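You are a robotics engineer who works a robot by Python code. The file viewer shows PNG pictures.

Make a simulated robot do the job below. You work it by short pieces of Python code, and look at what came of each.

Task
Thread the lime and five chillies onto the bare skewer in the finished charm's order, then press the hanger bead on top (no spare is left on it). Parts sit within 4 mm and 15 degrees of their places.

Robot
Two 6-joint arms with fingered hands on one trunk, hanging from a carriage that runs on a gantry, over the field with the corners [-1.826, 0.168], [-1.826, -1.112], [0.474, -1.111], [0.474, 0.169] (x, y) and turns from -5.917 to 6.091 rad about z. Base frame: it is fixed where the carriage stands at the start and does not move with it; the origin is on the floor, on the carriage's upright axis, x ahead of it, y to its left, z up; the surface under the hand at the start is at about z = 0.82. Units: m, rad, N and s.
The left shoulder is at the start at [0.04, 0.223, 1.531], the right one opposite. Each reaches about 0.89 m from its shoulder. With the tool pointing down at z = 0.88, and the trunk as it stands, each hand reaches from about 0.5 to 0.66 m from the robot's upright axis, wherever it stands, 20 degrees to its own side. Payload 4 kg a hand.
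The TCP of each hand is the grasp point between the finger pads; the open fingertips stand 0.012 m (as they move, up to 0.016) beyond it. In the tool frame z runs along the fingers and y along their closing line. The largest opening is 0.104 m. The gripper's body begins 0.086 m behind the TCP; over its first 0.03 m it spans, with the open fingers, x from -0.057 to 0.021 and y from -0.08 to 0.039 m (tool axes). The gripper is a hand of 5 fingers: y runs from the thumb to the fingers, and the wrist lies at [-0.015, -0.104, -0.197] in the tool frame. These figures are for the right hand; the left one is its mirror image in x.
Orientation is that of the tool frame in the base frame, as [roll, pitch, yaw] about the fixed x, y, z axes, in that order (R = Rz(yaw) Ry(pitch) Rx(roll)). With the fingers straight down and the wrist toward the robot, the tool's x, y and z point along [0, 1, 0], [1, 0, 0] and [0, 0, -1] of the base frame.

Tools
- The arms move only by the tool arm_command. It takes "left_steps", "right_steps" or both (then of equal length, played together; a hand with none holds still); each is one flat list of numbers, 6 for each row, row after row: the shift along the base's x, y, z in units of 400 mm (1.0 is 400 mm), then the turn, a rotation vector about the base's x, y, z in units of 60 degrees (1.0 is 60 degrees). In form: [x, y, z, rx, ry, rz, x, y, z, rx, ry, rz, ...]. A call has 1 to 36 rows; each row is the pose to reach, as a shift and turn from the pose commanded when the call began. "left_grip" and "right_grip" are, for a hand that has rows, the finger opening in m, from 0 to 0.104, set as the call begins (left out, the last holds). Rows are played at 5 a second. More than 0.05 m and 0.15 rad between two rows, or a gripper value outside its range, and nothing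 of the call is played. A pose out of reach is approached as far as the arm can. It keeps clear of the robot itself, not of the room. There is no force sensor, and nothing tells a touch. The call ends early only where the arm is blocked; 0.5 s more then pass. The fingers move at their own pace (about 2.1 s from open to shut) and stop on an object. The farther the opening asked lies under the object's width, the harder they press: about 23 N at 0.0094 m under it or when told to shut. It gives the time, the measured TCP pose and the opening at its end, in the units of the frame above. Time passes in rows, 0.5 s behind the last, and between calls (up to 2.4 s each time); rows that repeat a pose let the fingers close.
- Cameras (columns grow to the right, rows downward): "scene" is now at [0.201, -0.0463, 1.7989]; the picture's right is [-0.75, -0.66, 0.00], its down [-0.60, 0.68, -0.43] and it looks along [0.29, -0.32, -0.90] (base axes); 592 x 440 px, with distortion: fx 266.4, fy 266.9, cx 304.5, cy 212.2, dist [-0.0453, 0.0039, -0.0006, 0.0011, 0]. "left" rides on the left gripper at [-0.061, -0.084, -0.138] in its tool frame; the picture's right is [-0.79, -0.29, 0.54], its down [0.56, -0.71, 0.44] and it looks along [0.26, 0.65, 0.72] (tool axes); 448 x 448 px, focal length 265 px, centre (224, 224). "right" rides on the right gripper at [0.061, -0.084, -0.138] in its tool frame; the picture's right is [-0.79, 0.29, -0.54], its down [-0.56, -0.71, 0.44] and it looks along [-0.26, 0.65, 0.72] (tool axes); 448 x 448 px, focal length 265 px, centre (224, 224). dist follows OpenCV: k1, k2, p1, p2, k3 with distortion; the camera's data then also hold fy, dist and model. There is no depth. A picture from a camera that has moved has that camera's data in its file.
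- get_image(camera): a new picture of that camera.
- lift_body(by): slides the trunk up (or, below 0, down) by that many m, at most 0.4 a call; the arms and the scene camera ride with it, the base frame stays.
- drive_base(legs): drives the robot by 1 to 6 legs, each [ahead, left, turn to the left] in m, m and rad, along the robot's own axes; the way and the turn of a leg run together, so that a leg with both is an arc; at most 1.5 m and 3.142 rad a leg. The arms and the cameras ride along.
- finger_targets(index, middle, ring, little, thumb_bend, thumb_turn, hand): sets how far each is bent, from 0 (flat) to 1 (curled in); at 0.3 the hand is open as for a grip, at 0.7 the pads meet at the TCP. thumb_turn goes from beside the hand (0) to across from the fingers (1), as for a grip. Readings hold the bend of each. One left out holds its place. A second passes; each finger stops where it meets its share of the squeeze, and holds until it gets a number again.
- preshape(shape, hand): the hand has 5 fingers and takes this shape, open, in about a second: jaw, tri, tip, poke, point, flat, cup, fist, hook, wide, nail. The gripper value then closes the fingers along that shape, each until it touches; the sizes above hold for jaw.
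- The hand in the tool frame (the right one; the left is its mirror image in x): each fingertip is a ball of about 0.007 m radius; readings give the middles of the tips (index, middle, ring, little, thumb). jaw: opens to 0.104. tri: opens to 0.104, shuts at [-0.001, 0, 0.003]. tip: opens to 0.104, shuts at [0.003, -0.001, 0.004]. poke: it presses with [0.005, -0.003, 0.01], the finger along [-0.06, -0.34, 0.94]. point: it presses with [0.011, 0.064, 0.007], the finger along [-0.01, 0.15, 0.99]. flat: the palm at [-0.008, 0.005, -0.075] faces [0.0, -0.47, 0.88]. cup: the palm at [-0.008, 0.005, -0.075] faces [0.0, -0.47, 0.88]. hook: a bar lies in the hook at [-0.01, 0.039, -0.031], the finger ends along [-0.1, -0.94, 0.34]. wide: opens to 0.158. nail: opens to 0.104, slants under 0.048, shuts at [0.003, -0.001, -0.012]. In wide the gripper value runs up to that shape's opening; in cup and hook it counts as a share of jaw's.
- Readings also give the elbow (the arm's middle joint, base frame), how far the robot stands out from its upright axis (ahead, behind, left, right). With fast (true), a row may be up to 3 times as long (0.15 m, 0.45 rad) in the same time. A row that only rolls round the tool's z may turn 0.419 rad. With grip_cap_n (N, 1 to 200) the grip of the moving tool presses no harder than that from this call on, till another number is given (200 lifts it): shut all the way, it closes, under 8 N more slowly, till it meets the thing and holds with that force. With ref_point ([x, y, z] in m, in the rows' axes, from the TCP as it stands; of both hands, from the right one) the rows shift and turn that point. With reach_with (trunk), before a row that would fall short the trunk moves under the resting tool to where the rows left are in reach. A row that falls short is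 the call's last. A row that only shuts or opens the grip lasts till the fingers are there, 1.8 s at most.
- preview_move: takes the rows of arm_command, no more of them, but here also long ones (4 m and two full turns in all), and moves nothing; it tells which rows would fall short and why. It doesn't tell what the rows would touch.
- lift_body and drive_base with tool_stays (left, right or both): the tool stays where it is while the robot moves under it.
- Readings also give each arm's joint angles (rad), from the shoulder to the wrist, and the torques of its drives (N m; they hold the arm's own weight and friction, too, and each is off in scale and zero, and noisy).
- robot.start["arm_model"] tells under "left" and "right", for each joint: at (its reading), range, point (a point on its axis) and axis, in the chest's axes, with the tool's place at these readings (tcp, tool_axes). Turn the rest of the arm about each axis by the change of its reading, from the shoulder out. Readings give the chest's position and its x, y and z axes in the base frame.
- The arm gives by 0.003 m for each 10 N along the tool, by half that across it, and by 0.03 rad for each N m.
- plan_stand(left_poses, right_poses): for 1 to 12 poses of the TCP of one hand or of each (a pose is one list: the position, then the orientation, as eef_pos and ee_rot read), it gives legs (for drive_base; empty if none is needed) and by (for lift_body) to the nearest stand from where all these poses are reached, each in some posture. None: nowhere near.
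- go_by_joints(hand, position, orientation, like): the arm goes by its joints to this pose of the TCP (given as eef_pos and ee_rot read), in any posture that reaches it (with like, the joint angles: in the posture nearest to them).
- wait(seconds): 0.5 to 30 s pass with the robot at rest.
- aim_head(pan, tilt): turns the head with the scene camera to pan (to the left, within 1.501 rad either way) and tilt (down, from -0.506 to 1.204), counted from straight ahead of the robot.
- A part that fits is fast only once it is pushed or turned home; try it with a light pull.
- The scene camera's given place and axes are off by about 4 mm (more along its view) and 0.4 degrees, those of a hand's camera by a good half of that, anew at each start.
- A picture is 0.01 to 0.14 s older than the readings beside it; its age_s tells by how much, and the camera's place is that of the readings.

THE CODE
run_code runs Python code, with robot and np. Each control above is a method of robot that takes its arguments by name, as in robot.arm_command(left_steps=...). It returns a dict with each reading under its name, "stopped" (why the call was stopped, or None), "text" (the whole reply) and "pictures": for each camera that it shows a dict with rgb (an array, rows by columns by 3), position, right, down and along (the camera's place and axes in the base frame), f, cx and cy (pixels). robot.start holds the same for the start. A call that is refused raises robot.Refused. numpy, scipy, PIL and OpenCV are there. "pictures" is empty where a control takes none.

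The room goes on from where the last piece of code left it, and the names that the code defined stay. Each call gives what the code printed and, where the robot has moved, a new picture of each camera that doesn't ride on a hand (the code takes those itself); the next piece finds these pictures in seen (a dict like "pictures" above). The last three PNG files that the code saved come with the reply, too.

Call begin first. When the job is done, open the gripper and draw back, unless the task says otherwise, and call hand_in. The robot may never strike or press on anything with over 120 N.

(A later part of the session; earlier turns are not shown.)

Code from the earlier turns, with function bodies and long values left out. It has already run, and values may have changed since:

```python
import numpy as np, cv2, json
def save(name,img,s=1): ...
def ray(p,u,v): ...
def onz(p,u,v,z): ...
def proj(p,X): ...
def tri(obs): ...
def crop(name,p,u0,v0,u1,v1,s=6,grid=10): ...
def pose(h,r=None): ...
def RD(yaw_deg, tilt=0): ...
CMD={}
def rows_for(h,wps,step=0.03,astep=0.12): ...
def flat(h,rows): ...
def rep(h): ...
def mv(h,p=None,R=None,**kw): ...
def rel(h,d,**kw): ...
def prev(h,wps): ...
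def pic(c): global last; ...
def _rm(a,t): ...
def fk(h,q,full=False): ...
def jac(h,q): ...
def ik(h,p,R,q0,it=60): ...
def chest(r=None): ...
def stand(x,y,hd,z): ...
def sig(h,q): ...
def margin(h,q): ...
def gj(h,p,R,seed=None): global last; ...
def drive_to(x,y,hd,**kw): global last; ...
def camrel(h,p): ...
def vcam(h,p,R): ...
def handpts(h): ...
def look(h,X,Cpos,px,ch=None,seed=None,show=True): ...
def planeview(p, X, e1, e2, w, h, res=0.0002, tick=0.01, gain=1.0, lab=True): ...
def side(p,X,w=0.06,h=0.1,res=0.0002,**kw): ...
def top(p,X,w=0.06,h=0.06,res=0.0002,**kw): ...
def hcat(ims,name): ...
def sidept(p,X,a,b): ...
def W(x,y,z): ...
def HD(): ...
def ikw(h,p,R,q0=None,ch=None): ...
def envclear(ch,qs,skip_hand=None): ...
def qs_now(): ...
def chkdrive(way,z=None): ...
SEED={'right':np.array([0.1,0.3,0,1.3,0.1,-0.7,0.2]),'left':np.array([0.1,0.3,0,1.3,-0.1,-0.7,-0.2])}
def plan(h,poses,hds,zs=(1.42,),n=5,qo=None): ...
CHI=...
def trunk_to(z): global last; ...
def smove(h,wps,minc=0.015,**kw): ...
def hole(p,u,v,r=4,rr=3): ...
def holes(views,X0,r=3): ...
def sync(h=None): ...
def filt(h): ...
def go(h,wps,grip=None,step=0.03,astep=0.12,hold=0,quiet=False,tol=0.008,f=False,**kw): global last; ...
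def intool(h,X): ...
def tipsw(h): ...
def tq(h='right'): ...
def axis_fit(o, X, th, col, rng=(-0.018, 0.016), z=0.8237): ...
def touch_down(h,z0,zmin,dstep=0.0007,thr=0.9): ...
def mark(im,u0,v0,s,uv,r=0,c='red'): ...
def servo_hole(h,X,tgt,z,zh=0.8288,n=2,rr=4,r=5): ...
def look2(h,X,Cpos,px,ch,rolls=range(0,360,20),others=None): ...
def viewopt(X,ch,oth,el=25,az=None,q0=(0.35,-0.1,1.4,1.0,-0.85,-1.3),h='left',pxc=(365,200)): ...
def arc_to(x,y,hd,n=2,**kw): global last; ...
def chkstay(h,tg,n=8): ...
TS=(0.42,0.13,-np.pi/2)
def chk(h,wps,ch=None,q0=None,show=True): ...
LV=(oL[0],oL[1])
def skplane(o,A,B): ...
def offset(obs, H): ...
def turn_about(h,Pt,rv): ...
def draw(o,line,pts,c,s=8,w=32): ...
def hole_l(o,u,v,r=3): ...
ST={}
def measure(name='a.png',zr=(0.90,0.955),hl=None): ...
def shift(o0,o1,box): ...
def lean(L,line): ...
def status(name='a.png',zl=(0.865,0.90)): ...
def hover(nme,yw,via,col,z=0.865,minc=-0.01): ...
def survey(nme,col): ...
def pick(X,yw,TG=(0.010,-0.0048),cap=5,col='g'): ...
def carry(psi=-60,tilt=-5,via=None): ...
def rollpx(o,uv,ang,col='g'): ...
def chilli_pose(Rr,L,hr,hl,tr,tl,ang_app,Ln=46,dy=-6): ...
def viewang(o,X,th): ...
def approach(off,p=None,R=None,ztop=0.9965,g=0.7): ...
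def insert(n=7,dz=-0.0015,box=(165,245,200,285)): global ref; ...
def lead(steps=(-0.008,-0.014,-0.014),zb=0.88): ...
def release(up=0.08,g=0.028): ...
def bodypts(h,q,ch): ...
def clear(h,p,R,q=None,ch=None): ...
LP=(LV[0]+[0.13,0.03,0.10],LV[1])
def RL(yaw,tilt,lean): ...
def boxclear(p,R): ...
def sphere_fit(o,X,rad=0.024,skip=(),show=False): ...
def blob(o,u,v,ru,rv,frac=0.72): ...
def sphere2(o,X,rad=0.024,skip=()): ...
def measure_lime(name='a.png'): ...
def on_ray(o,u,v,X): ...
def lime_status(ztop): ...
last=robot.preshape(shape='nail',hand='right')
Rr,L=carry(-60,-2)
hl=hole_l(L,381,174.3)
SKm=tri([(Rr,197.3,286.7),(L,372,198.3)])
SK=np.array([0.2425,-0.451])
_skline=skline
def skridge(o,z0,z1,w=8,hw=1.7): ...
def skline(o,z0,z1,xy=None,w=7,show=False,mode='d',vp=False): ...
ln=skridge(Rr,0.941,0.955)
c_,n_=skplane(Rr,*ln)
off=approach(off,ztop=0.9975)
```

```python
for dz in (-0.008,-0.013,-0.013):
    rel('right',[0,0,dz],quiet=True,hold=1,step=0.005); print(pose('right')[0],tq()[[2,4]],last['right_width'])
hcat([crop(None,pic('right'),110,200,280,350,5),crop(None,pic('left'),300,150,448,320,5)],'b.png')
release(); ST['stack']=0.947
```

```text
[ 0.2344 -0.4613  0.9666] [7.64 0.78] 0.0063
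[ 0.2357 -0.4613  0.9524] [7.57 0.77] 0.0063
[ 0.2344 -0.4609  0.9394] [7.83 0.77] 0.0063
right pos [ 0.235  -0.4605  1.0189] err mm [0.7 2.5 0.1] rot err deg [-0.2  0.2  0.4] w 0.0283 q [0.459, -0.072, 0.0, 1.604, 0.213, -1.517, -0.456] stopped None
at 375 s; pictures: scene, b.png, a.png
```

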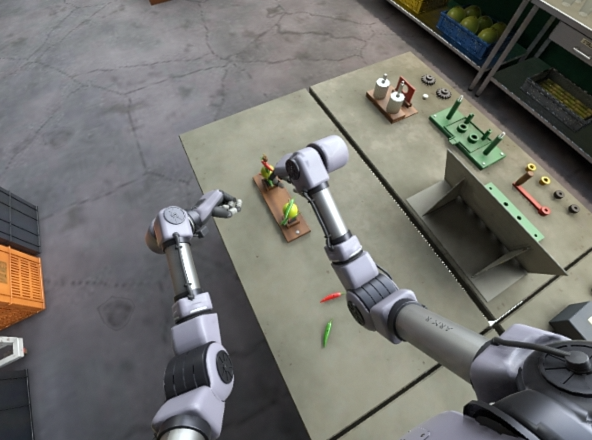

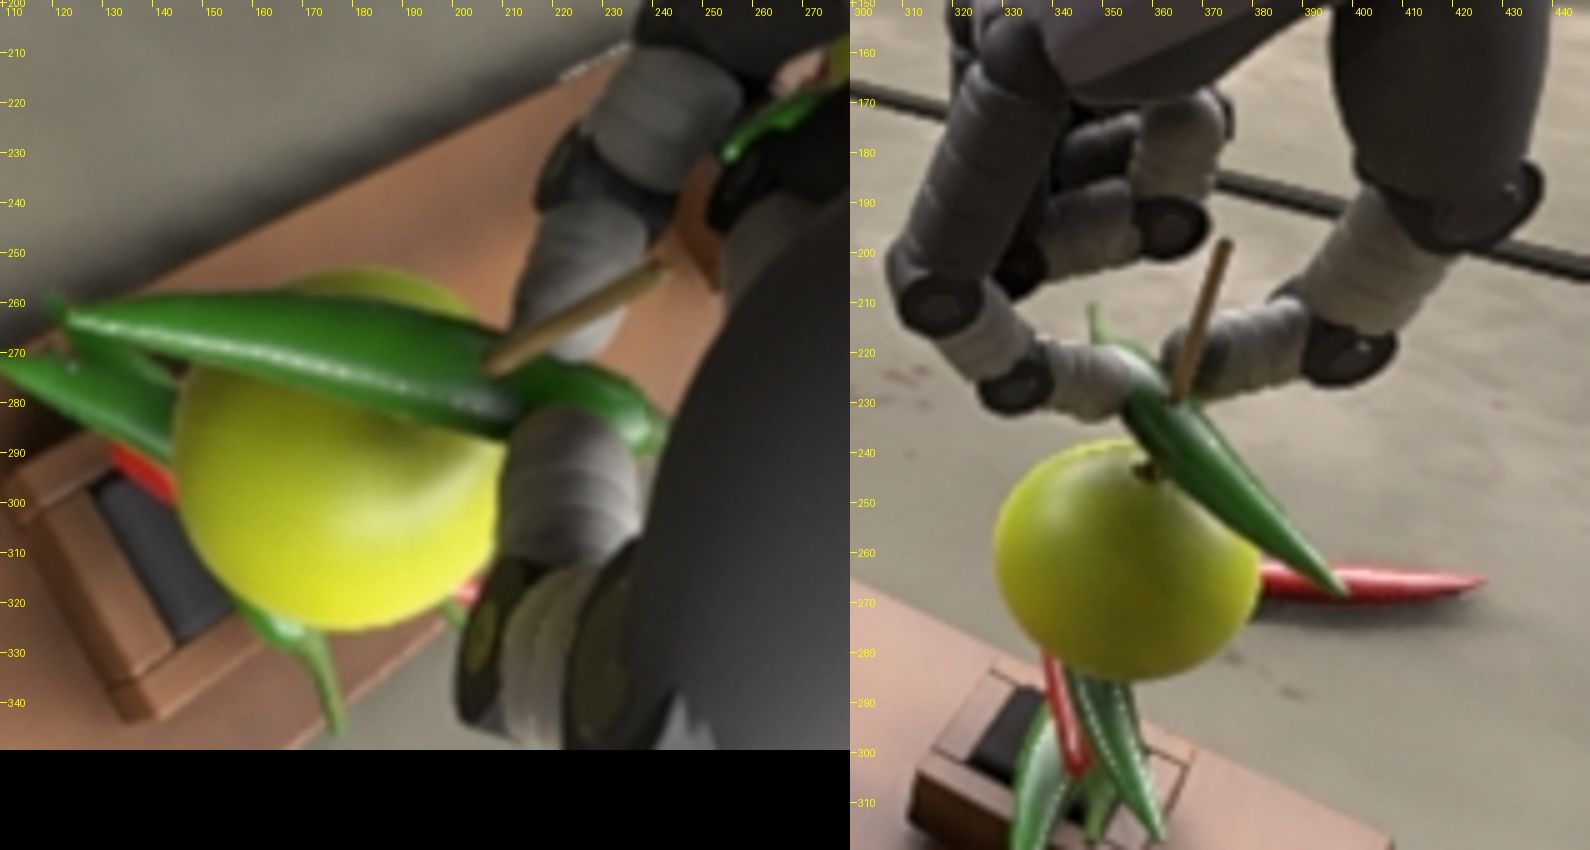

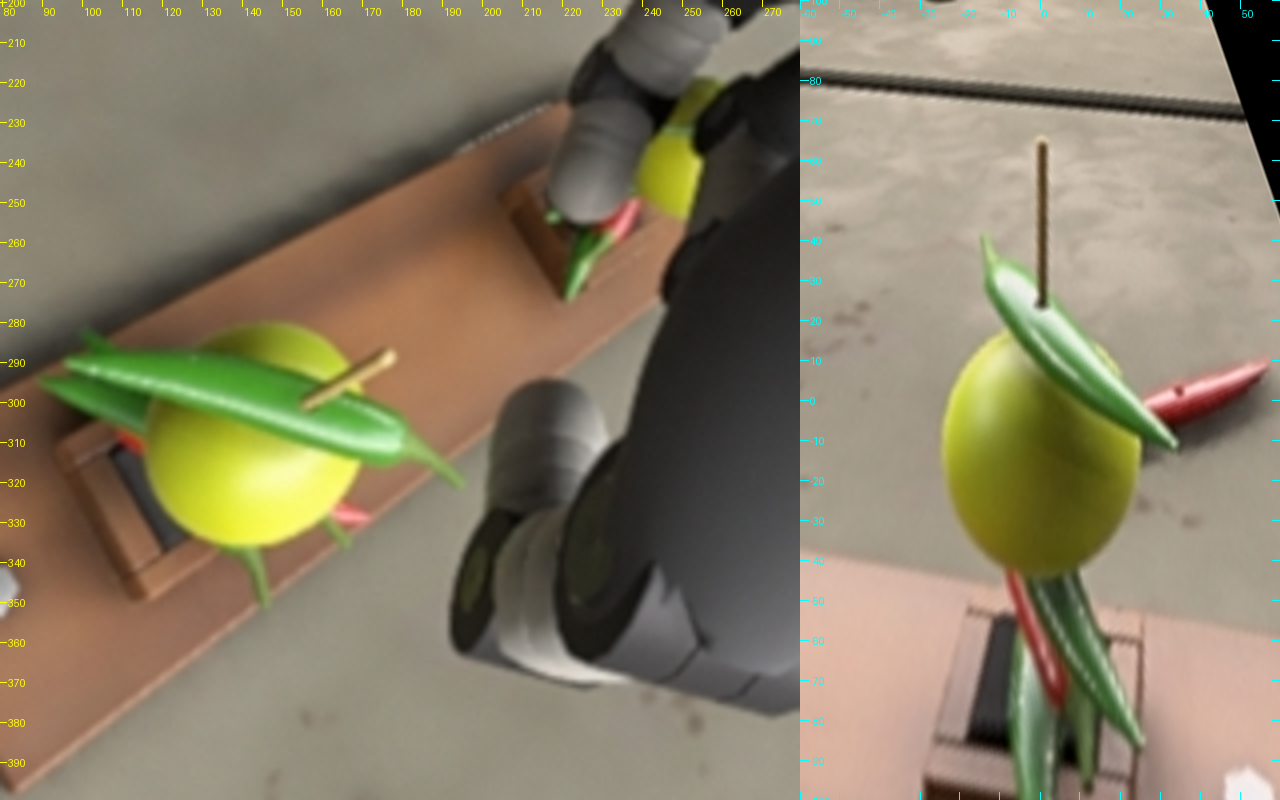

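```python
smove('right',[(CMD['right'][0]+[0,0,0.03],None),([0.17,-0.39,1.07],RD(-45))],minc=0)
smove('left',[LP])
x,y,th=CHI['rC']; x,y=0.113,-0.421; CHI['rC']=(x,y,th); R=RD(th-104); out=[]; ql=qs_now()['left']
for hd in (-90,-80,-70,-60,-50):
    for bx in np.arange(0.15,0.46,0.05):
      for by in (0.13,0.07,0.0):
            ch=stand(bx,by,np.radians(hd),1.41); q=SEED['right']; sc=[]
            for zz in (0.812,0.95):
                q,e,mg,sg=ikw('right',[x,y,zz],R,q,ch)
                if e>1e-3 or sig('right',q)[1]>0: sc=None;break
                cl=envclear(ch,{'right':q,'left':ql},'right'); sc.append([mg,sg,*cl[[0,1,2,5]],clear('right',np.array([x,y,zz]),R,q,ch)[2]])
            if sc is None: continue
            s=np.min(sc,0); out.append((min(s[0]/0.2,s[1]/0.09,s[2:6].min()/0.08),hd,round(bx,2),by,np.round(s,3)))
out.sort(key=lambda o:-o[0])
for o in out[:8]: print(o)
```

```text
chk right ok err 0.0000 margin 0.19 sig 0.105 dq 0.11 clear table/charm/skewer/room [0.198 0.072 0.06  0.102] q [ 0.34  0.25  0.    1.95  0.69 -1.73 -0.48]
right pos [ 0.1725 -0.3854  1.072 ] err mm [2.5 4.6 2. ] rot err deg [-0.2  0.1  0.2] w 0.0283 q [0.33, 0.253, 0.0, 1.974, 0.695, -1.731, -0.48] stopped None
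chk left ok err 0.0000 margin 0.07 sig 0.089 dq 0.07 clear table/charm/skewer/room [0.142 0.101 0.102 0.102] q [ 0.52  0.02  0.    1.54  0.93 -1.47 -0.22]
left pos [ 0.5185 -0.4605  1.0767] err mm [-0.9 -0.2  0.3] rot err deg [-0.1 -0.2  0.1] w 0.0 q [0.52, 0.016, 0.0, 1.541, 0.923, -1.475, -0.223] stopped None
(np.float64(0.9650545179864704), -80, np.float64(0.45), 0.0, array([ 0.299,  0.087,  0.081,  0.235,  0.351,  0.086, -0.002]))
(np.float64(0.8024609678609216), -80, np.float64(0.4), 0.0, array([ 0.24 ,  0.096,  0.064,  0.233,  0.316,  0.09 , -0.002]))
(np.float64(0.7648801655575684), -80, np.float64(0.35), 0.0, array([ 0.158,  0.104,  0.061,  0.233,  0.284,  0.093, -0.002]))
(np.float64(0.7025455598238611), -70, np.float64(0.45), 0.07, array([ 0.444,  0.063,  0.086,  0.166,  0.306,  0.084, -0.002]))
(np.float64(0.6965516768049934), -70, np.float64(0.3), 0.13, array([ 0.21 ,  0.063,  0.063,  0.105,  0.153,  0.09 , -0.002]))
(np.float64(0.6940883432679827), -70, np.float64(0.25), 0.13, array([ 0.179,  0.069,  0.056,  0.105,  0.12 ,  0.093, -0.002]))
(np.float64(0.640847307242395), -70, np.float64(0.2), 0.13, array([ 0.158,  0.071,  0.051,  0.105,  0.094,  0.095, -0.002]))
(np.float64(0.6128330119707818), -70, np.float64(0.4), 0.07, array([ 0.443,  0.078,  0.049,  0.164,  0.267,  0.089, -0.002]))
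at 378 s; pictures: scene
```

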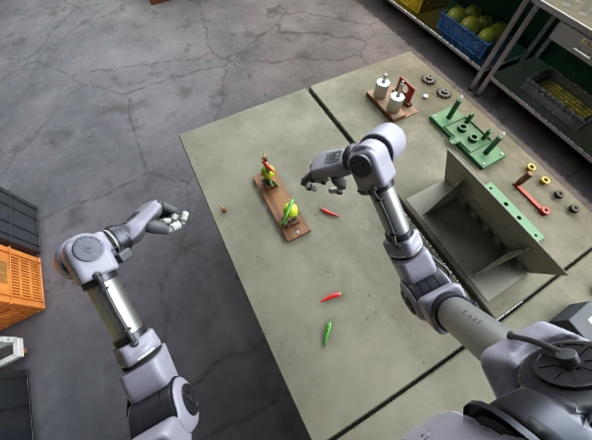

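```python
_hp=handpts
def handpts(h):
    a=_hp(h)
    if h=='right' and last['right_shape']=='nail':
        a[:8]=[[0.009,0.022,-0.012,.009],[0.012,0.058,-0.035,.012],[-0.01,0.05,-0.04,.012],[-0.03,0.042,-0.045,.012],[0,-0.022,-0.012,.009],[0,-0.052,-0.028,.014],[0.011,0.04,-0.018,.011],[-0.05,0.032,-0.055,.012]]
    return a
tgt=(0.45,0.0,np.radians(-80))
if chkdrive([tgt])>0.02:
    arc_to(*tgt,n=1); print(CMD['right'][0])
    X=hover('rC',21,[([0.17,-0.43,1.07],RD(-20)),([0.11,-0.42,1.0],RD(5))],'r',minc=0.01)
```

```text
drive clear (poster,red,offers,back,table,charm,skewer) [0.196 0.103 0.216 0.323 0.17  0.064 0.084]
base [0.4485, 0.0, -1.394] chest [0.4486, 0.0006, 1.4106] None []
[ 0.2849 -0.5501  1.0721]
chk right BAD err 0.3381 margin 0.00 sig 0.000 dq 0.78 clear table/charm/skewer/room [0.048 0.102 0.007 0.056] q [-1.15  2.57  0.    1.36  2.86 -0.73 -2.66]
NOT MOVED
at 380 s; pictures: scene
```

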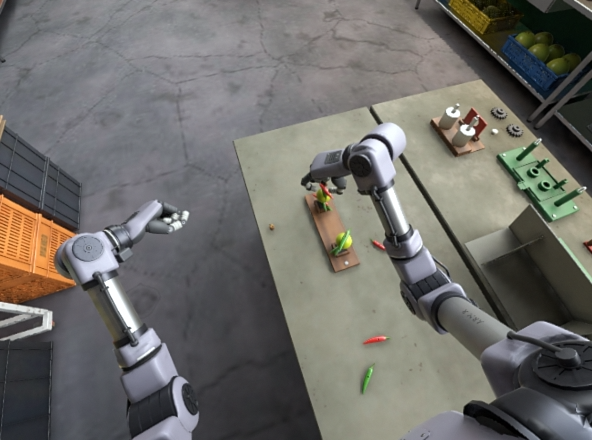

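```python
R=RD(21); G=np.array([x,y,0.865])-R.apply([0.016,-0.004,0])
for via in ([([0.13,-0.52,1.06],RD(-40)),([0.10,-0.48,0.91],RD(-35))],[([0.13,-0.52,1.06],RD(-55)),([0.10,-0.47,0.90],RD(-50)),([0.105,-0.45,0.88],RD(0))]):
    chk('right',via+[(G+[0,0,0.01],R),(G,R),(G-[0,0,0.05],R)])
for z in (0.815,0.865,0.9,0.925): print(z,ikw('right',[G[0],G[1],z],R,SEED['right']))
```

```text
chk right ok err 0.0000 margin 0.27 sig 0.062 dq 0.10 clear table/charm/skewer/room [-0.002  0.074  0.007  0.057] q [ 0.18  0.48  0.    1.22  1.08 -1.67 -1.94]
chk right ok err 0.0000 margin 0.27 sig 0.058 dq 0.11 clear table/charm/skewer/room [-0.002  0.072  0.007  0.055] q [ 0.18  0.48  0.    1.22  1.08 -1.67 -1.94]
0.815 (array([ 0.1769,  0.4846,  0.    ,  1.2168,  1.0841, -1.6691, -1.9381]), np.float64(4.537214201490633e-08), np.float64(0.33806357781002583), np.float64(0.08514488977111453))
0.865 (array([ 0.1141,  0.5651,  0.    ,  1.4332,  1.1895, -1.7273, -1.7855]), np.float64(3.6030169436275285e-09), np.float64(0.2798357875671005), np.float64(0.09662929137866808))
0.9 (array([ 0.0865,  0.6299,  0.    ,  1.5552,  1.2718, -1.7505, -1.6871]), np.float64(3.234847171491729e-06), np.float64(0.256651773614051), np.float64(0.09785334571420565))
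0.925 (array([ 0.0732,  0.6807,  0.    ,  1.6309,  1.3346, -1.7588, -1.6207]), np.float64(6.337003362764161e-07), np.float64(0.2482900157174177), np.float64(0.09585919886921589))
at 380 s; pictures: none, as the robot has not moved
```

```python
via=[([0.13,-0.52,1.06],RD(-40)),([0.09,-0.48,0.91],RD(-35))]
q=qs_now()['right']
for p_,R_ in rows_for('right',via+[(G+[0,0,0.01],R),(G,R),(G-[0,0,0.05],R)],0.04,0.2):
    q=ikw('right',p_,R_,q)[0]; w,r=bodypts('right',q,chest())
    dr=np.maximum(np.linalg.norm(w[:,:2]-SK,axis=1)-0.05,0); dz=np.maximum(w[:,2]-0.947,0); d=np.hypot(dr,dz)-r
    print(p_,d.argmin(),round(d.min(),3),w[d.argmin()],np.round(envclear(chest(),{'right':q})[:4],3))
```

```text
[ 0.2462 -0.5426  1.0691] 4 0.128 [ 0.2285 -0.5294  1.0811] [0.198 0.234 0.35  0.329]
[ 0.2074 -0.5351  1.0661] 4 0.127 [ 0.1901 -0.5215  1.078 ] [0.14  0.234 0.35  0.287]
[ 0.1687 -0.5275  1.063 ] 0 0.128 [ 0.1915 -0.5343  1.075 ] [0.087 0.234 0.35  0.262]
[ 0.13 -0.52  1.06] 0 0.133 [ 0.1526 -0.5272  1.072 ] [0.059 0.234 0.35  0.263]
[ 0.122 -0.512  1.03 ] 6 0.108 [ 0.16   -0.5286  1.048 ] [0.057 0.234 0.35  0.259]
[ 0.114 -0.504  1.   ] 6 0.084 [ 0.1523 -0.5199  1.018 ] [0.057 0.234 0.35  0.255]
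[ 0.106 -0.496  0.97 ] 6 0.066 [ 0.1446 -0.5113  0.988 ] [0.059 0.234 0.35  0.252]
[ 0.098 -0.488  0.94 ] 1 0.054 [ 0.152  -0.5124  0.975 ] [0.064 0.234 0.35  0.25 ]
[ 0.09 -0.48  0.91] 1 0.049 [ 0.1444 -0.5034  0.945 ] [0.071 0.234 0.35  0.227]
[ 0.0965 -0.4709  0.903 ] 1 0.032 [ 0.1544 -0.4833  0.938 ] [0.078 0.234 0.35  0.222]
[ 0.103  -0.4618  0.896 ] 1 0.019 [ 0.1622 -0.4627  0.931 ] [0.089 0.234 0.35  0.222]
[ 0.1095 -0.4527  0.889 ] 1 0.013 [ 0.1678 -0.4421  0.924 ] [0.104 0.234 0.35  0.225]
[ 0.116  -0.4436  0.882 ] 2 0.014 [ 0.1669 -0.4449  0.922 ] [0.121 0.234 0.35  0.231]
[ 0.1225 -0.4345  0.875 ] 9 0.007 [ 0.1723 -0.4667  0.95  ] [0.14  0.234 0.35  0.242]
[ 0.1225 -0.4345  0.865 ] 9 0.007 [ 0.1723 -0.4667  0.94  ] [0.146 0.234 0.35  0.239]
[ 0.1225 -0.4345  0.84  ] 9 0.007 [ 0.1723 -0.4667  0.915 ] [0.159 0.234 0.35  0.231]
[ 0.1225 -0.4345  0.815 ] 9 0.007 [ 0.1723 -0.4667  0.89  ] [0.16  0.234 0.35  0.226]
at 380 s; pictures: none, as the robot has not moved
```

```python
G=np.array([x,y,0.865])-R.apply([0.016,-0.004,0])
if smove('right',via+[(G+[-0.015,0,0.01],R),(G,R)],grip=0.026,f=True,minc=0.0):
    X=survey('rC','r'); save('b.png',pic('right')['rgb'],2)
```

```text
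chk right ok err 0.0000 margin 0.28 sig 0.062 dq 0.10 clear table/charm/skewer/room [0.048 0.078 0.007 0.057] q [ 0.11  0.57  0.    1.43  1.19 -1.73 -1.79]
right pos [ 0.1207 -0.4348  0.8644] err mm [-1.8 -0.3 -0.6] rot err deg [-0.  -0.1 -0.2] w 0.0269 q [0.113, 0.571, 0.0, 1.426, 1.197, -1.723, -1.789] stopped None
hole [ 0.1102 -0.4243  0.8288] axis (np.float64(123.79667441392212), np.float64(0.00018322981366459482), np.float64(0.0166))
at 385 s; pictures: scene, a.png, b.png
```

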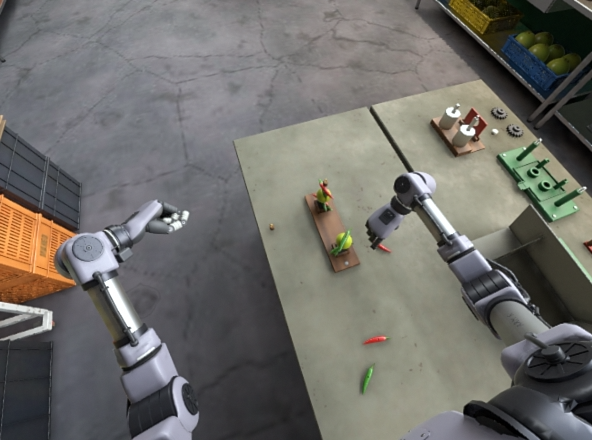

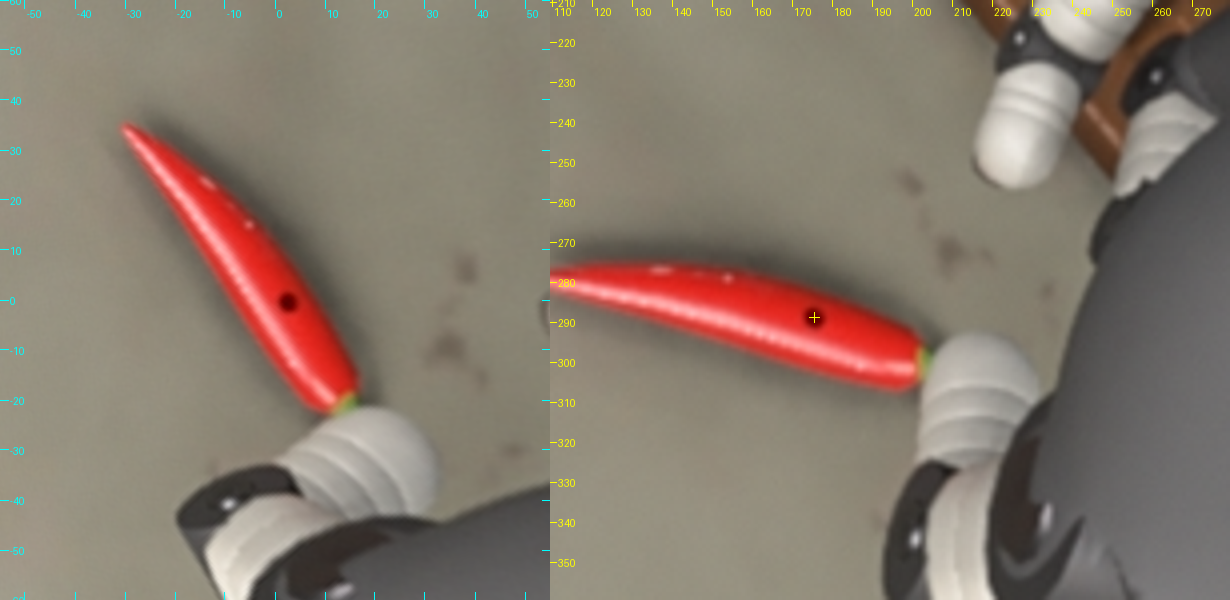

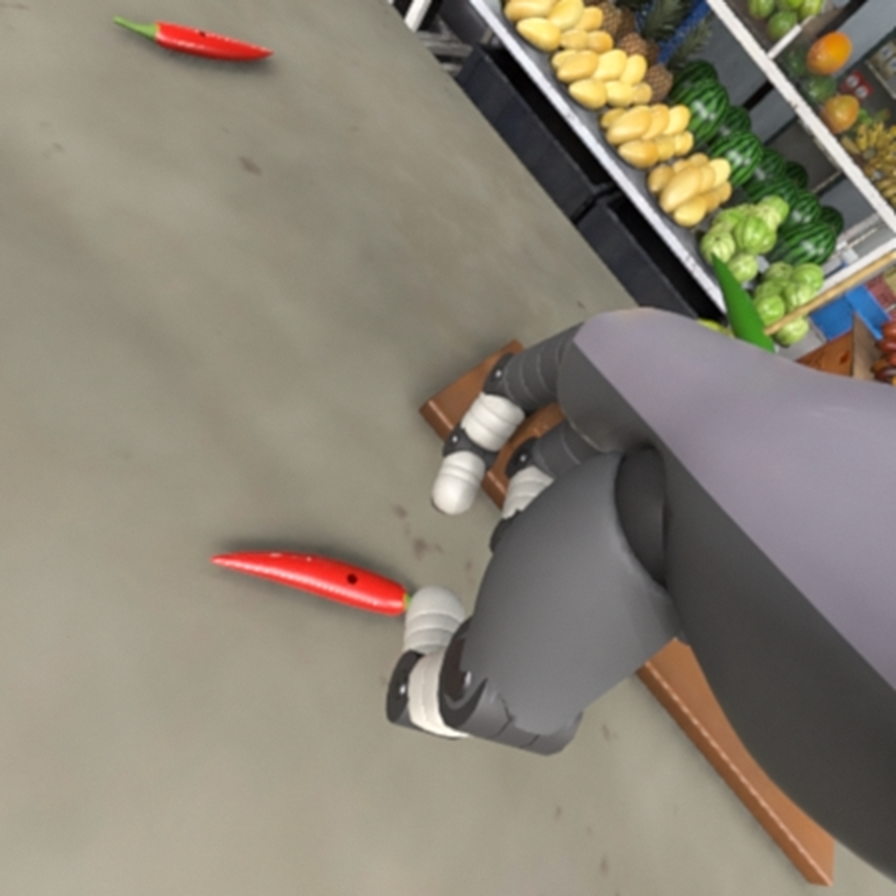

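```python
smove.__defaults__=(0.005,)
PK=pick(X,20,col='r')
```

```text
chk right ok err 0.0000 margin 0.30 sig 0.094 dq 0.03 clear table/charm/skewer/room [0.028 0.106 0.01  0.148] q [ 0.12  0.55  0.    1.36  1.17 -1.69 -1.83]
right pos [ 0.1183 -0.4326  0.8435] err mm [ 0.2 -0.6 -1.5] rot err deg [0.3 0.2 0.2] w 0.0269 q [0.127, 0.543, 0.0, 1.354, 1.157, -1.698, -1.836] stopped None
  hole px [192.8 281.7] world [ 0.1095 -0.4241  0.8288] corr mm [-0.8  0.7]
  hole px [201.8 276.1] world [ 0.1105 -0.4243  0.8288] corr mm [1.6 1. ]
   z cmd 0.8172 meas 0.8162 elbow 5.62 wrist -0.16
   z cmd 0.8164 meas 0.8148 elbow 5.61 wrist -0.20
   z cmd 0.8156 meas 0.8149 elbow 4.95 wrist -0.08
0.0087 [ 0.0077  0.0083 -0.0114  0.0011 -0.0148 -0.0142]
0.0082 [ 0.0077  0.0083 -0.0114  0.0011 -0.0148 -0.0142]
[217.2 270.7] [-5.73 15.96  0.47 28.13]
[217.9 273.5] [-6.33 15.    0.41 24.  ]
[216.2 275.9] [-7.41 13.71  0.3  17.34]
at 394 s; pictures: scene, a.png
```

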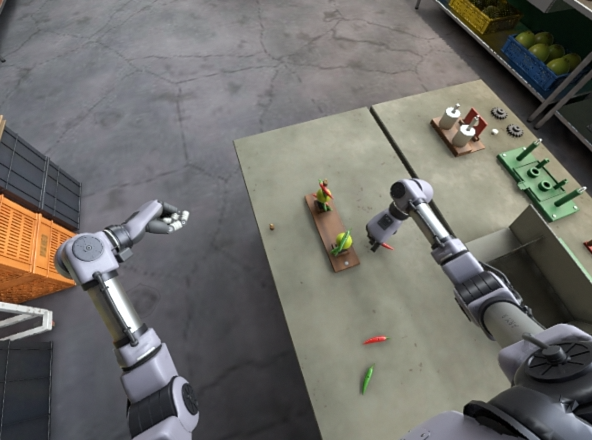

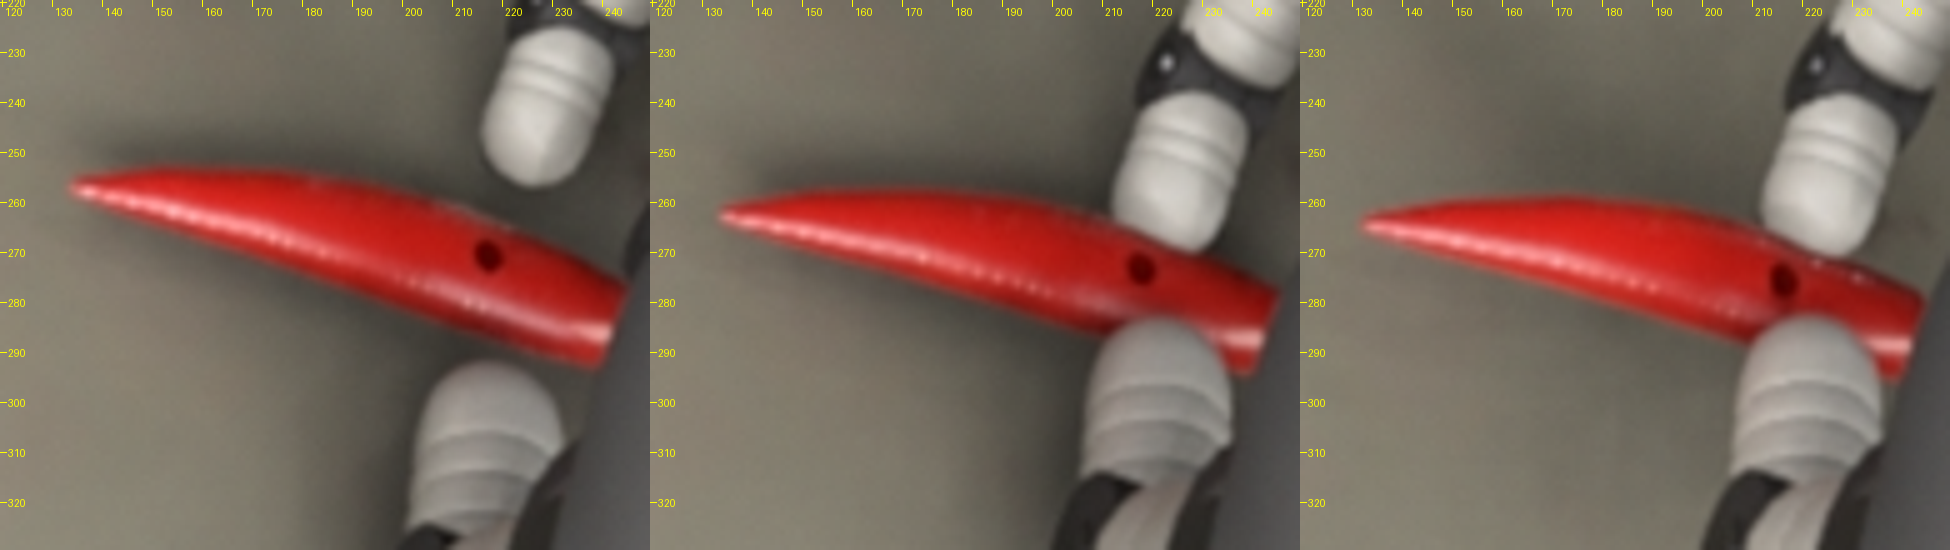

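```python
ok=smove('right',[(CMD['right'][0]+[-0.015,0,0.03],None),([0.09,-0.44,0.885],RD(-45))],step=0.02,astep=0.08,minc=0)
if ok and chkstay('right',TS):
    arc_to(*TS,n=1,tool_stays='right')
    smove('left',[(LV[0]+[0.08,0,0.04],LV[1]),LV])
    Rr,L=carry(-60,-3,via=[([0.11,-0.37,0.93],RD(-50))])
```

```text
chk right ok err 0.0000 margin 0.30 sig 0.089 dq 0.11 clear table/charm/skewer/room [0.034 0.111 0.018 0.062] q [-0.35  0.82  0.    1.81  1.13 -0.82 -0.6 ]
right pos [ 0.0904 -0.4406  0.8842] err mm [ 0.4 -0.6 -0.8] rot err deg [-0.  -0.3  0.4] w 0.0082 q [-0.346, 0.829, 0.0, 1.803, 1.148, -0.82, -0.614] stopped None
stay: e,mg,sg [-0.     0.539  0.088] clear [0.061 0.105 0.215 0.245 0.171 0.184 0.153]
base [0.4163, 0.1298, -1.57] chest [0.4216, 0.1294, 1.41] None []
chk left ok err 0.0000 margin 0.06 sig 0.085 dq 0.08 clear table/charm/skewer/room [0.131 0.085 0.087 0.106] q [ 0.59 -0.22  0.    1.07  0.76 -1.15 -0.47]
left pos [ 0.3876 -0.4894  0.9775] err mm [-1.8  0.9  1.1] rot err deg [ 0.3 -0.1  0.1] w 0.0 q [0.592, -0.22, 0.0, 1.077, 0.754, -1.154, -0.461] stopped None
chk right ok err 0.0000 margin 0.15 sig 0.110 dq 0.12 clear table/charm/skewer/room [0.077 0.083 0.017 0.102] q [ 0.44 -0.1   0.    1.56  0.18 -1.47 -0.47]
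right pos [ 0.2359 -0.4577  0.9945] err mm [-0.9  1.4 -1.3] rot err deg [0.  0.1 0.1] w 0.0082 q [0.438, -0.105, 0.0, 1.562, 0.18, -1.477, -0.478] stopped None
(213.47079364794718, 276.2395869475309) [-8.49 12.95  0.21 11.99] 0.0082
at 407 s; pictures: scene, a.png
```

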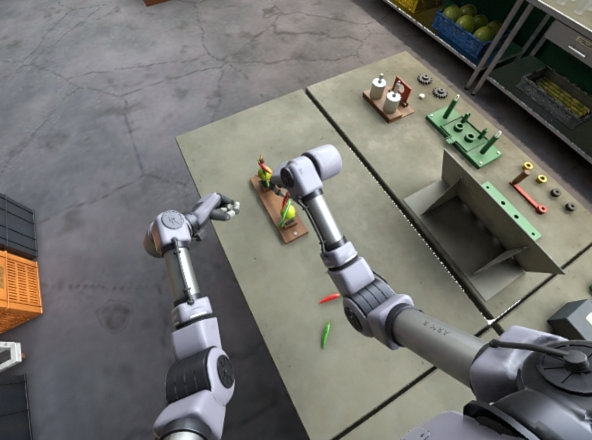

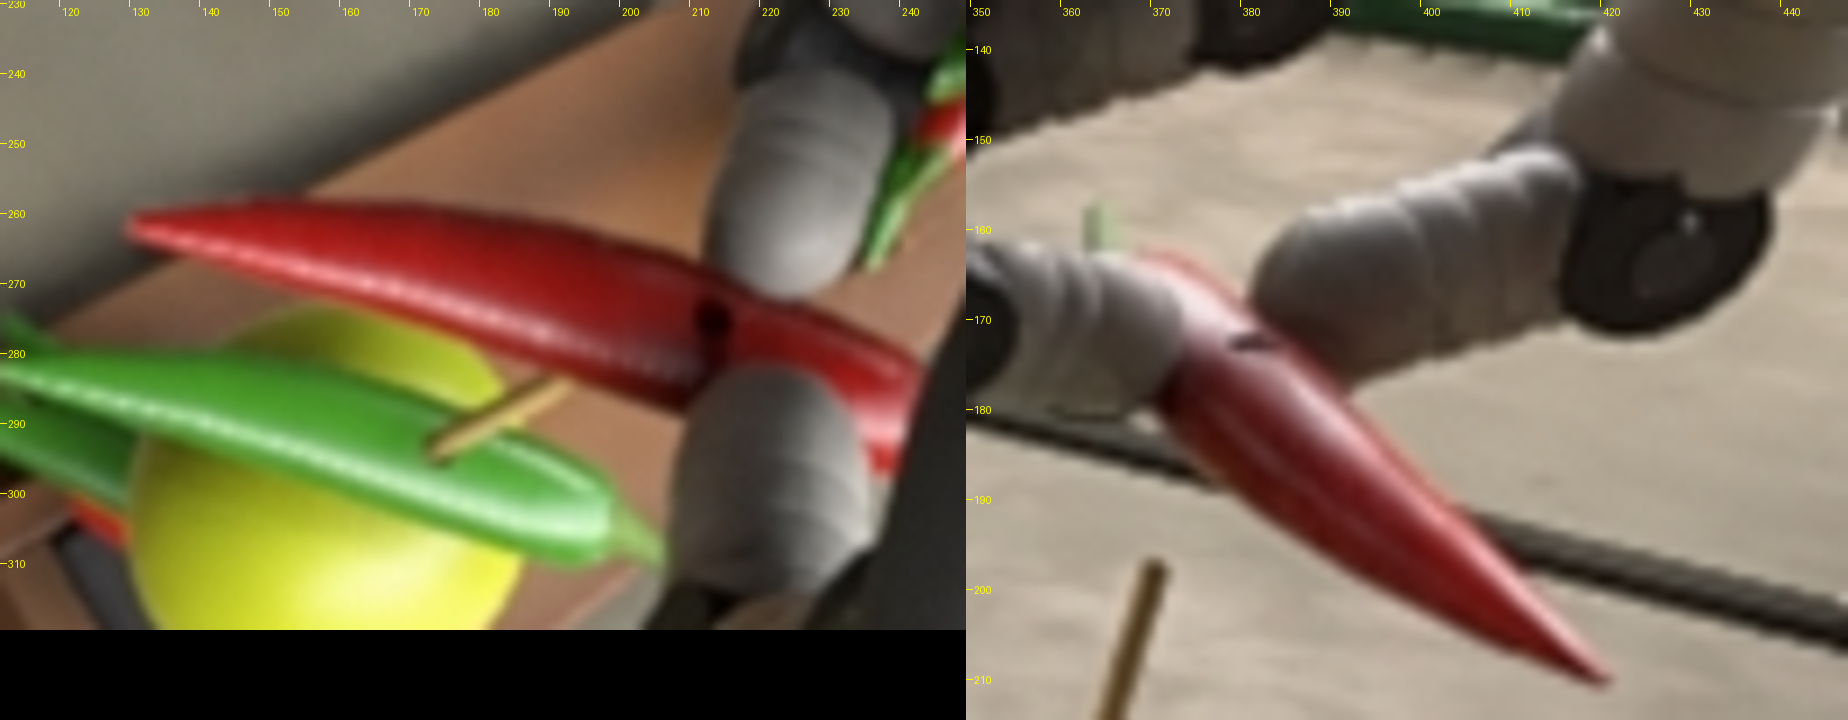

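```python
_hole=hole
def hole(p,u,v,r=4,rr=3):
    g=p['rgb'].astype(np.float32).max(2); K=5; u0,v0=int(round(u)),int(round(v))
    if not ST.get('tight'): return _hole(p,u,v,r,rr)
    w=cv2.resize(g[v0-9:v0+10,u0-9:u0+10],None,fx=K,fy=K,interpolation=cv2.INTER_CUBIC); yy,xx=np.mgrid[-22:23,-22:23]/K; d=np.hypot(xx,yy*0.9)
    ker=((d<2.3)/(d<2.3).sum()-((d>3)&(d<4.3))/((d>3)&(d<4.3)).sum()).astype(np.float32)
    s=cv2.filter2D(np.log(w.clip(8)),-1,ker)[27:-27,27:-27]; j,i=np.unravel_index(s.argmin(),s.shape)
    return float(u0-9+(i+27+.5)/K-.5),float(v0-9+(j+27+.5)/K-.5)
ST['tight']=True; ST['hr']=hole(Rr,213.4,275); ra=rollpx(Rr,ST['hr'],15,'r'); print(ST['hr'],ra)
hl=hole_l(L,381.5,172.7); print(hl)
H,n=chilli_pose(Rr,L,ST['hr'],hl,(129.5,262),(421.3,210.5),ra[3],46,-6)
ST['mk']=dict(zr=(0.9485,0.9555)); ST['zl']=(0.955,0.975)
off=measure('a.png',hl=hl,**ST['mk']); print(lean(ST['L'],ST['ll']))
```

```text
(213.4, 275.4) [-7.63 13.63  0.28 16.39]
(380.82526922747854, 172.7399872421589)
hole [ 0.2415 -0.4483  1.0073] [1.2, 1.2] tip [ 0.2714 -0.4122  0.9999] [0.8, 0.8] len 47.5 pitch -2.1 yaw 50.5 view 22.6 roll 6.2 axis [-0.0495  0.1031  0.9934]
hr [213.4 275.6] hl [380.8 172.7] H [ 0.2414 -0.4483  1.0073] off mm [-0.66  1.72] tcp [ 0.2359 -0.4577  0.9945] w 0.0082 tq [7.67 0.73]
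-0.08615653298330692
at 407 s; pictures: a.png
```

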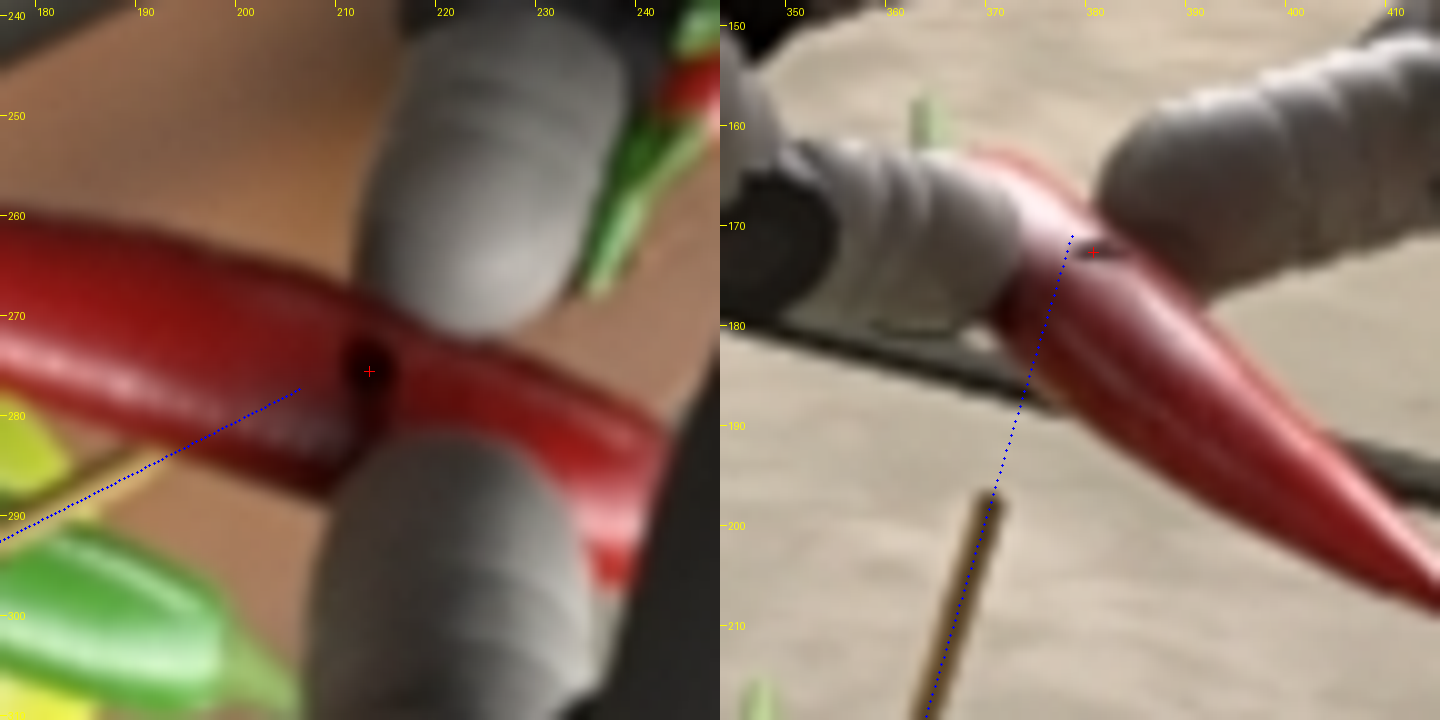

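```python
p,R=turn_about('right',H,0.8*np.cross(n,[0,0,1.]))
off=approach(off,p,R,ztop=0.9975)
print(rollpx(ST['Rr'],ST['hr'],15,'r'))
```

```text
hr [213.4 276. ] hl [377.5 176. ] H [ 0.2404 -0.45    1.0034] off mm [-6.56 -1.19] tcp [ 0.2361 -0.4593  0.9933] w 0.0072 tq [7.58 0.6 ]
hr [213.6 276.2] hl [375.8 183.7] H [ 0.2453 -0.4493  0.9992] off mm [4.19 1.25] tcp [ 0.2409 -0.457   0.9885] w 0.0072 tq [7.63 0.67]
hr [213.4 276.2] hl [375.6 183.4] H [ 0.2435 -0.4498  0.9984] off mm [-4.62 -0.54] tcp [ 0.2389 -0.4575  0.9868] w 0.0072 tq [7.54 0.63]
hr [213.4 276.2] hl [374.4 186.1] H [ 0.2475 -0.4488  0.9975] off mm [4.89 0.99] tcp [ 0.2412 -0.458   0.9866] w 0.0072 tq [7.28 0.57]
hr [213.4 276.2] hl [374.2 184.7] H [ 0.2433 -0.4502  0.9966] off mm [1.98 0.04] tcp [ 0.2393 -0.459   0.9851] w 0.0072 tq [7.42 0.65]
hr [213.4 276.2] hl [374.5 184. ] H [ 0.2416 -0.4503  0.9965] off mm [-4.57 -1.19] tcp [ 0.2384 -0.4599  0.9855] w 0.0072 tq [7.38 0.58]
hr [213.4 276.2] hl [374.2 185.5] H [ 0.2454 -0.4498  0.9972] off mm [3.51 0.54] tcp [ 0.241  -0.457   0.9853] w 0.0072 tq [7.4  0.61]
hr [213.4 276.2] hl [374.8 183.2] H [ 0.2426 -0.4502  0.9978] off mm [-4.95 -1.21] tcp [ 0.2383 -0.4584  0.9868] w 0.0072 tq [7.33 0.64]
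hr [213.4 276. ] hl [374.4 185.5] H [ 0.2459 -0.4491  0.9971] off mm [4.41 0.81] tcp [ 0.2423 -0.4576  0.9861] w 0.0072 tq [7.46 0.54]
hr [213.4 276.2] hl [374.3 183.7] H [ 0.2424 -0.4506  0.9973] off mm [-5.2  -1.47] tcp [ 0.239  -0.4586  0.9865] w 0.0072 tq [7.3  0.63]
[-7.92 13.53  0.26 15.15]
at 415 s; pictures: scene, a.png
```

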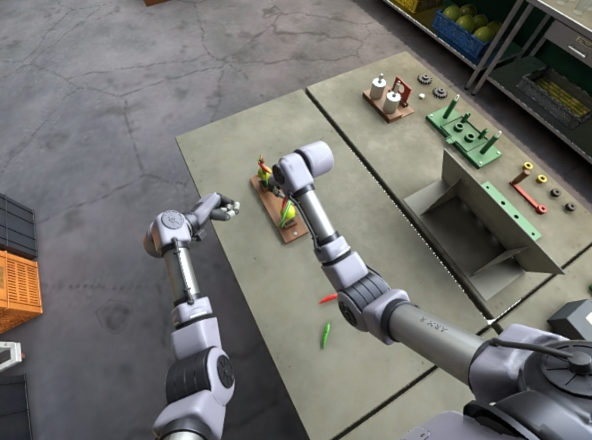

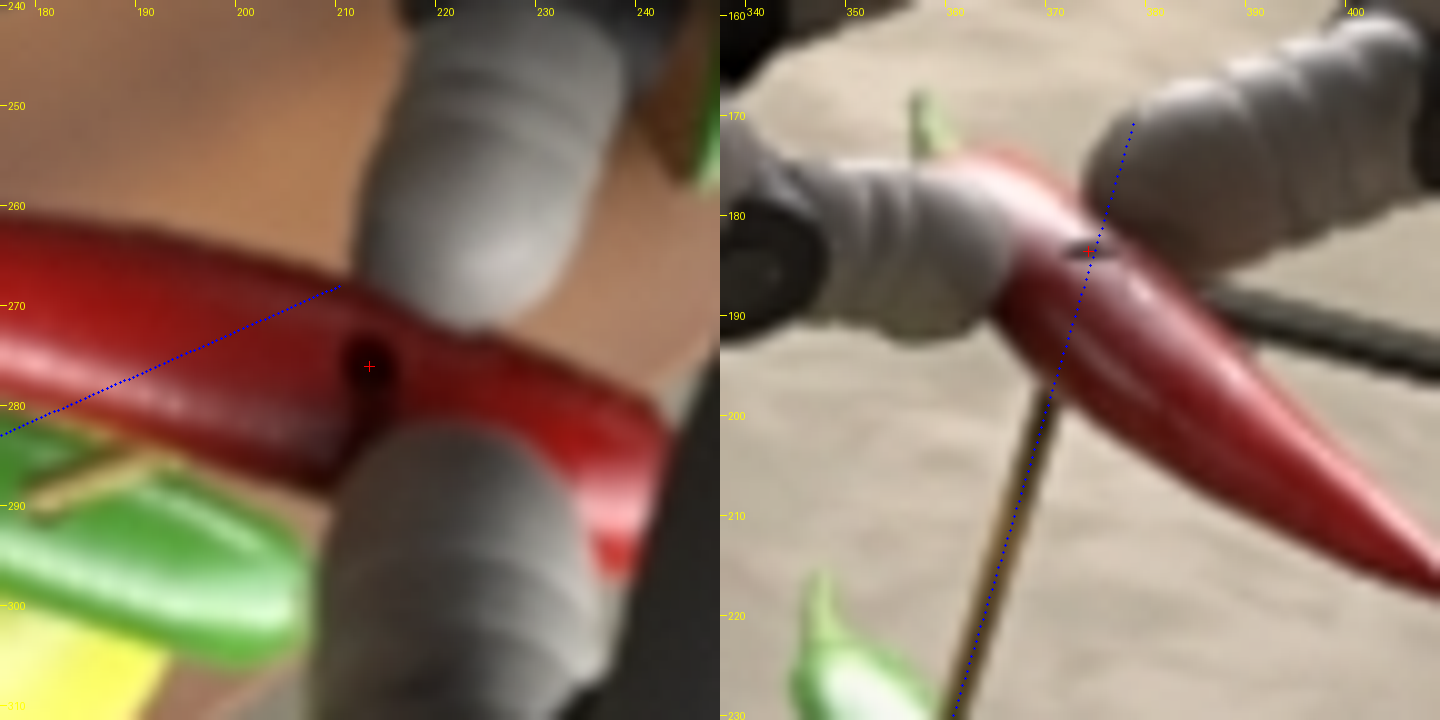

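```python
skridge.__defaults__=(4,1.7); ST['mk']=dict(zr=(0.9475,0.954))
off=measure(**ST['mk'])
for i in range(5):
    if np.linalg.norm(off)<0.0005 or np.linalg.norm(off)>0.003: break
    rel('right',[-0.6*off[0],-0.6*off[1],0],quiet=True,hold=2); off=measure(**ST['mk'])
```

```text
hr [213.4 276.2] hl [374.4 183.7] H [ 0.2424 -0.4506  0.9973] off mm [ 0.62 -0.34] tcp [ 0.239  -0.4586  0.9865] w 0.0072 tq [7.3  0.63]
hr [213.4 276. ] hl [373.9 184.7] H [ 0.242  -0.4505  0.996 ] off mm [ 0.97 -0.38] tcp [ 0.2385 -0.4593  0.9846] w 0.0072 tq [7.52 0.62]
hr [213.6 276.2] hl [375.1 184.6] H [ 0.241  -0.4502  0.9961] off mm [-5.14 -0.7 ] tcp [ 0.2362 -0.4583  0.9847] w 0.0072 tq [7.21 0.62]
at 416 s; pictures: scene, a.png
```

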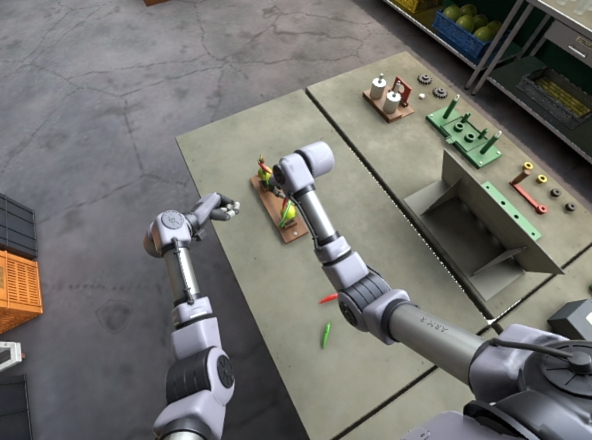

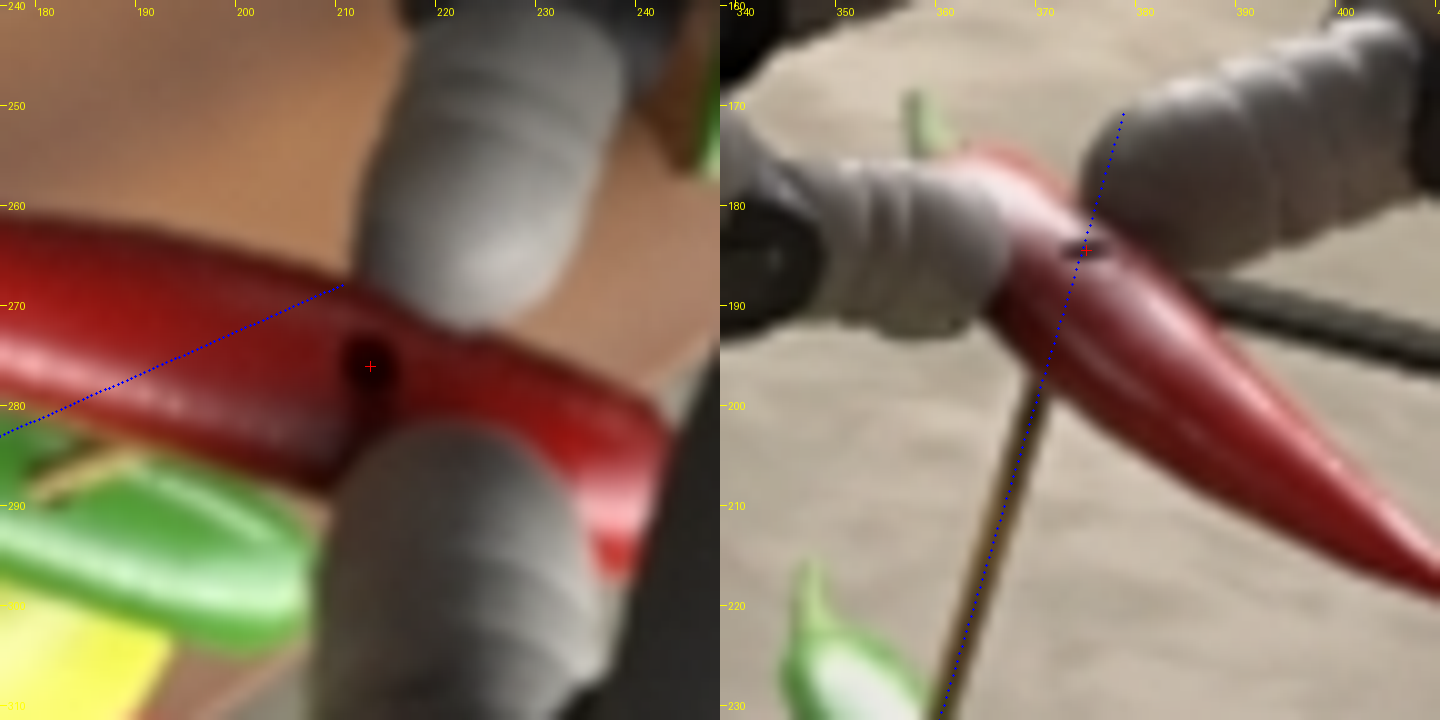

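```python
def skridge(o,z0,z1):
    im=o['rgb'].astype(np.float32); g=im[...,0]-im[...,1]; VP=proj(o,o['position']+[0,0,-1])[0]
    M=np.array(ST['M']); a=(M-VP)/np.linalg.norm(M-VP); n=np.array([-a[1],a[0]]); t=np.arange(-6,6.01,0.1)
    P_=M+np.arange(-1.5,1.6,0.5)[:,None,None]*a+t[None,:,None]*n
    v=cv2.remap(g,P_[...,0].astype(np.float32),P_[...,1].astype(np.float32),cv2.INTER_CUBIC).mean(0)
    k=np.argmax(np.where(np.abs(t)<2.2,v,-999)); lo=v[max(k-38,0):k].min(); hi=v[k:k+38].min()
    i=k; j=k
    while v[i]>(v[k]+lo)/2: i-=1
    while v[j]>(v[k]+hi)/2: j+=1
    M=M+n*(t[i]+t[j])/2; ST['M']=M; a=(M-VP)/np.linalg.norm(M-VP); print('   M',np.round(M,2),'width',round(t[j]-t[i],1))
    return M-a*6,M+a*6
ST['M']=(183.3,287.6)
off=measure(**ST['mk'])
```

```text
M [183.12 287.13] width 4.0
hr [213.6 276.2] hl [375.1 184.6] H [ 0.2409 -0.4502  0.9961] off mm [-0.4   0.18] tcp [ 0.2362 -0.4583  0.9847] w 0.0072 tq [7.21 0.62]
at 416 s; pictures: a.png
```

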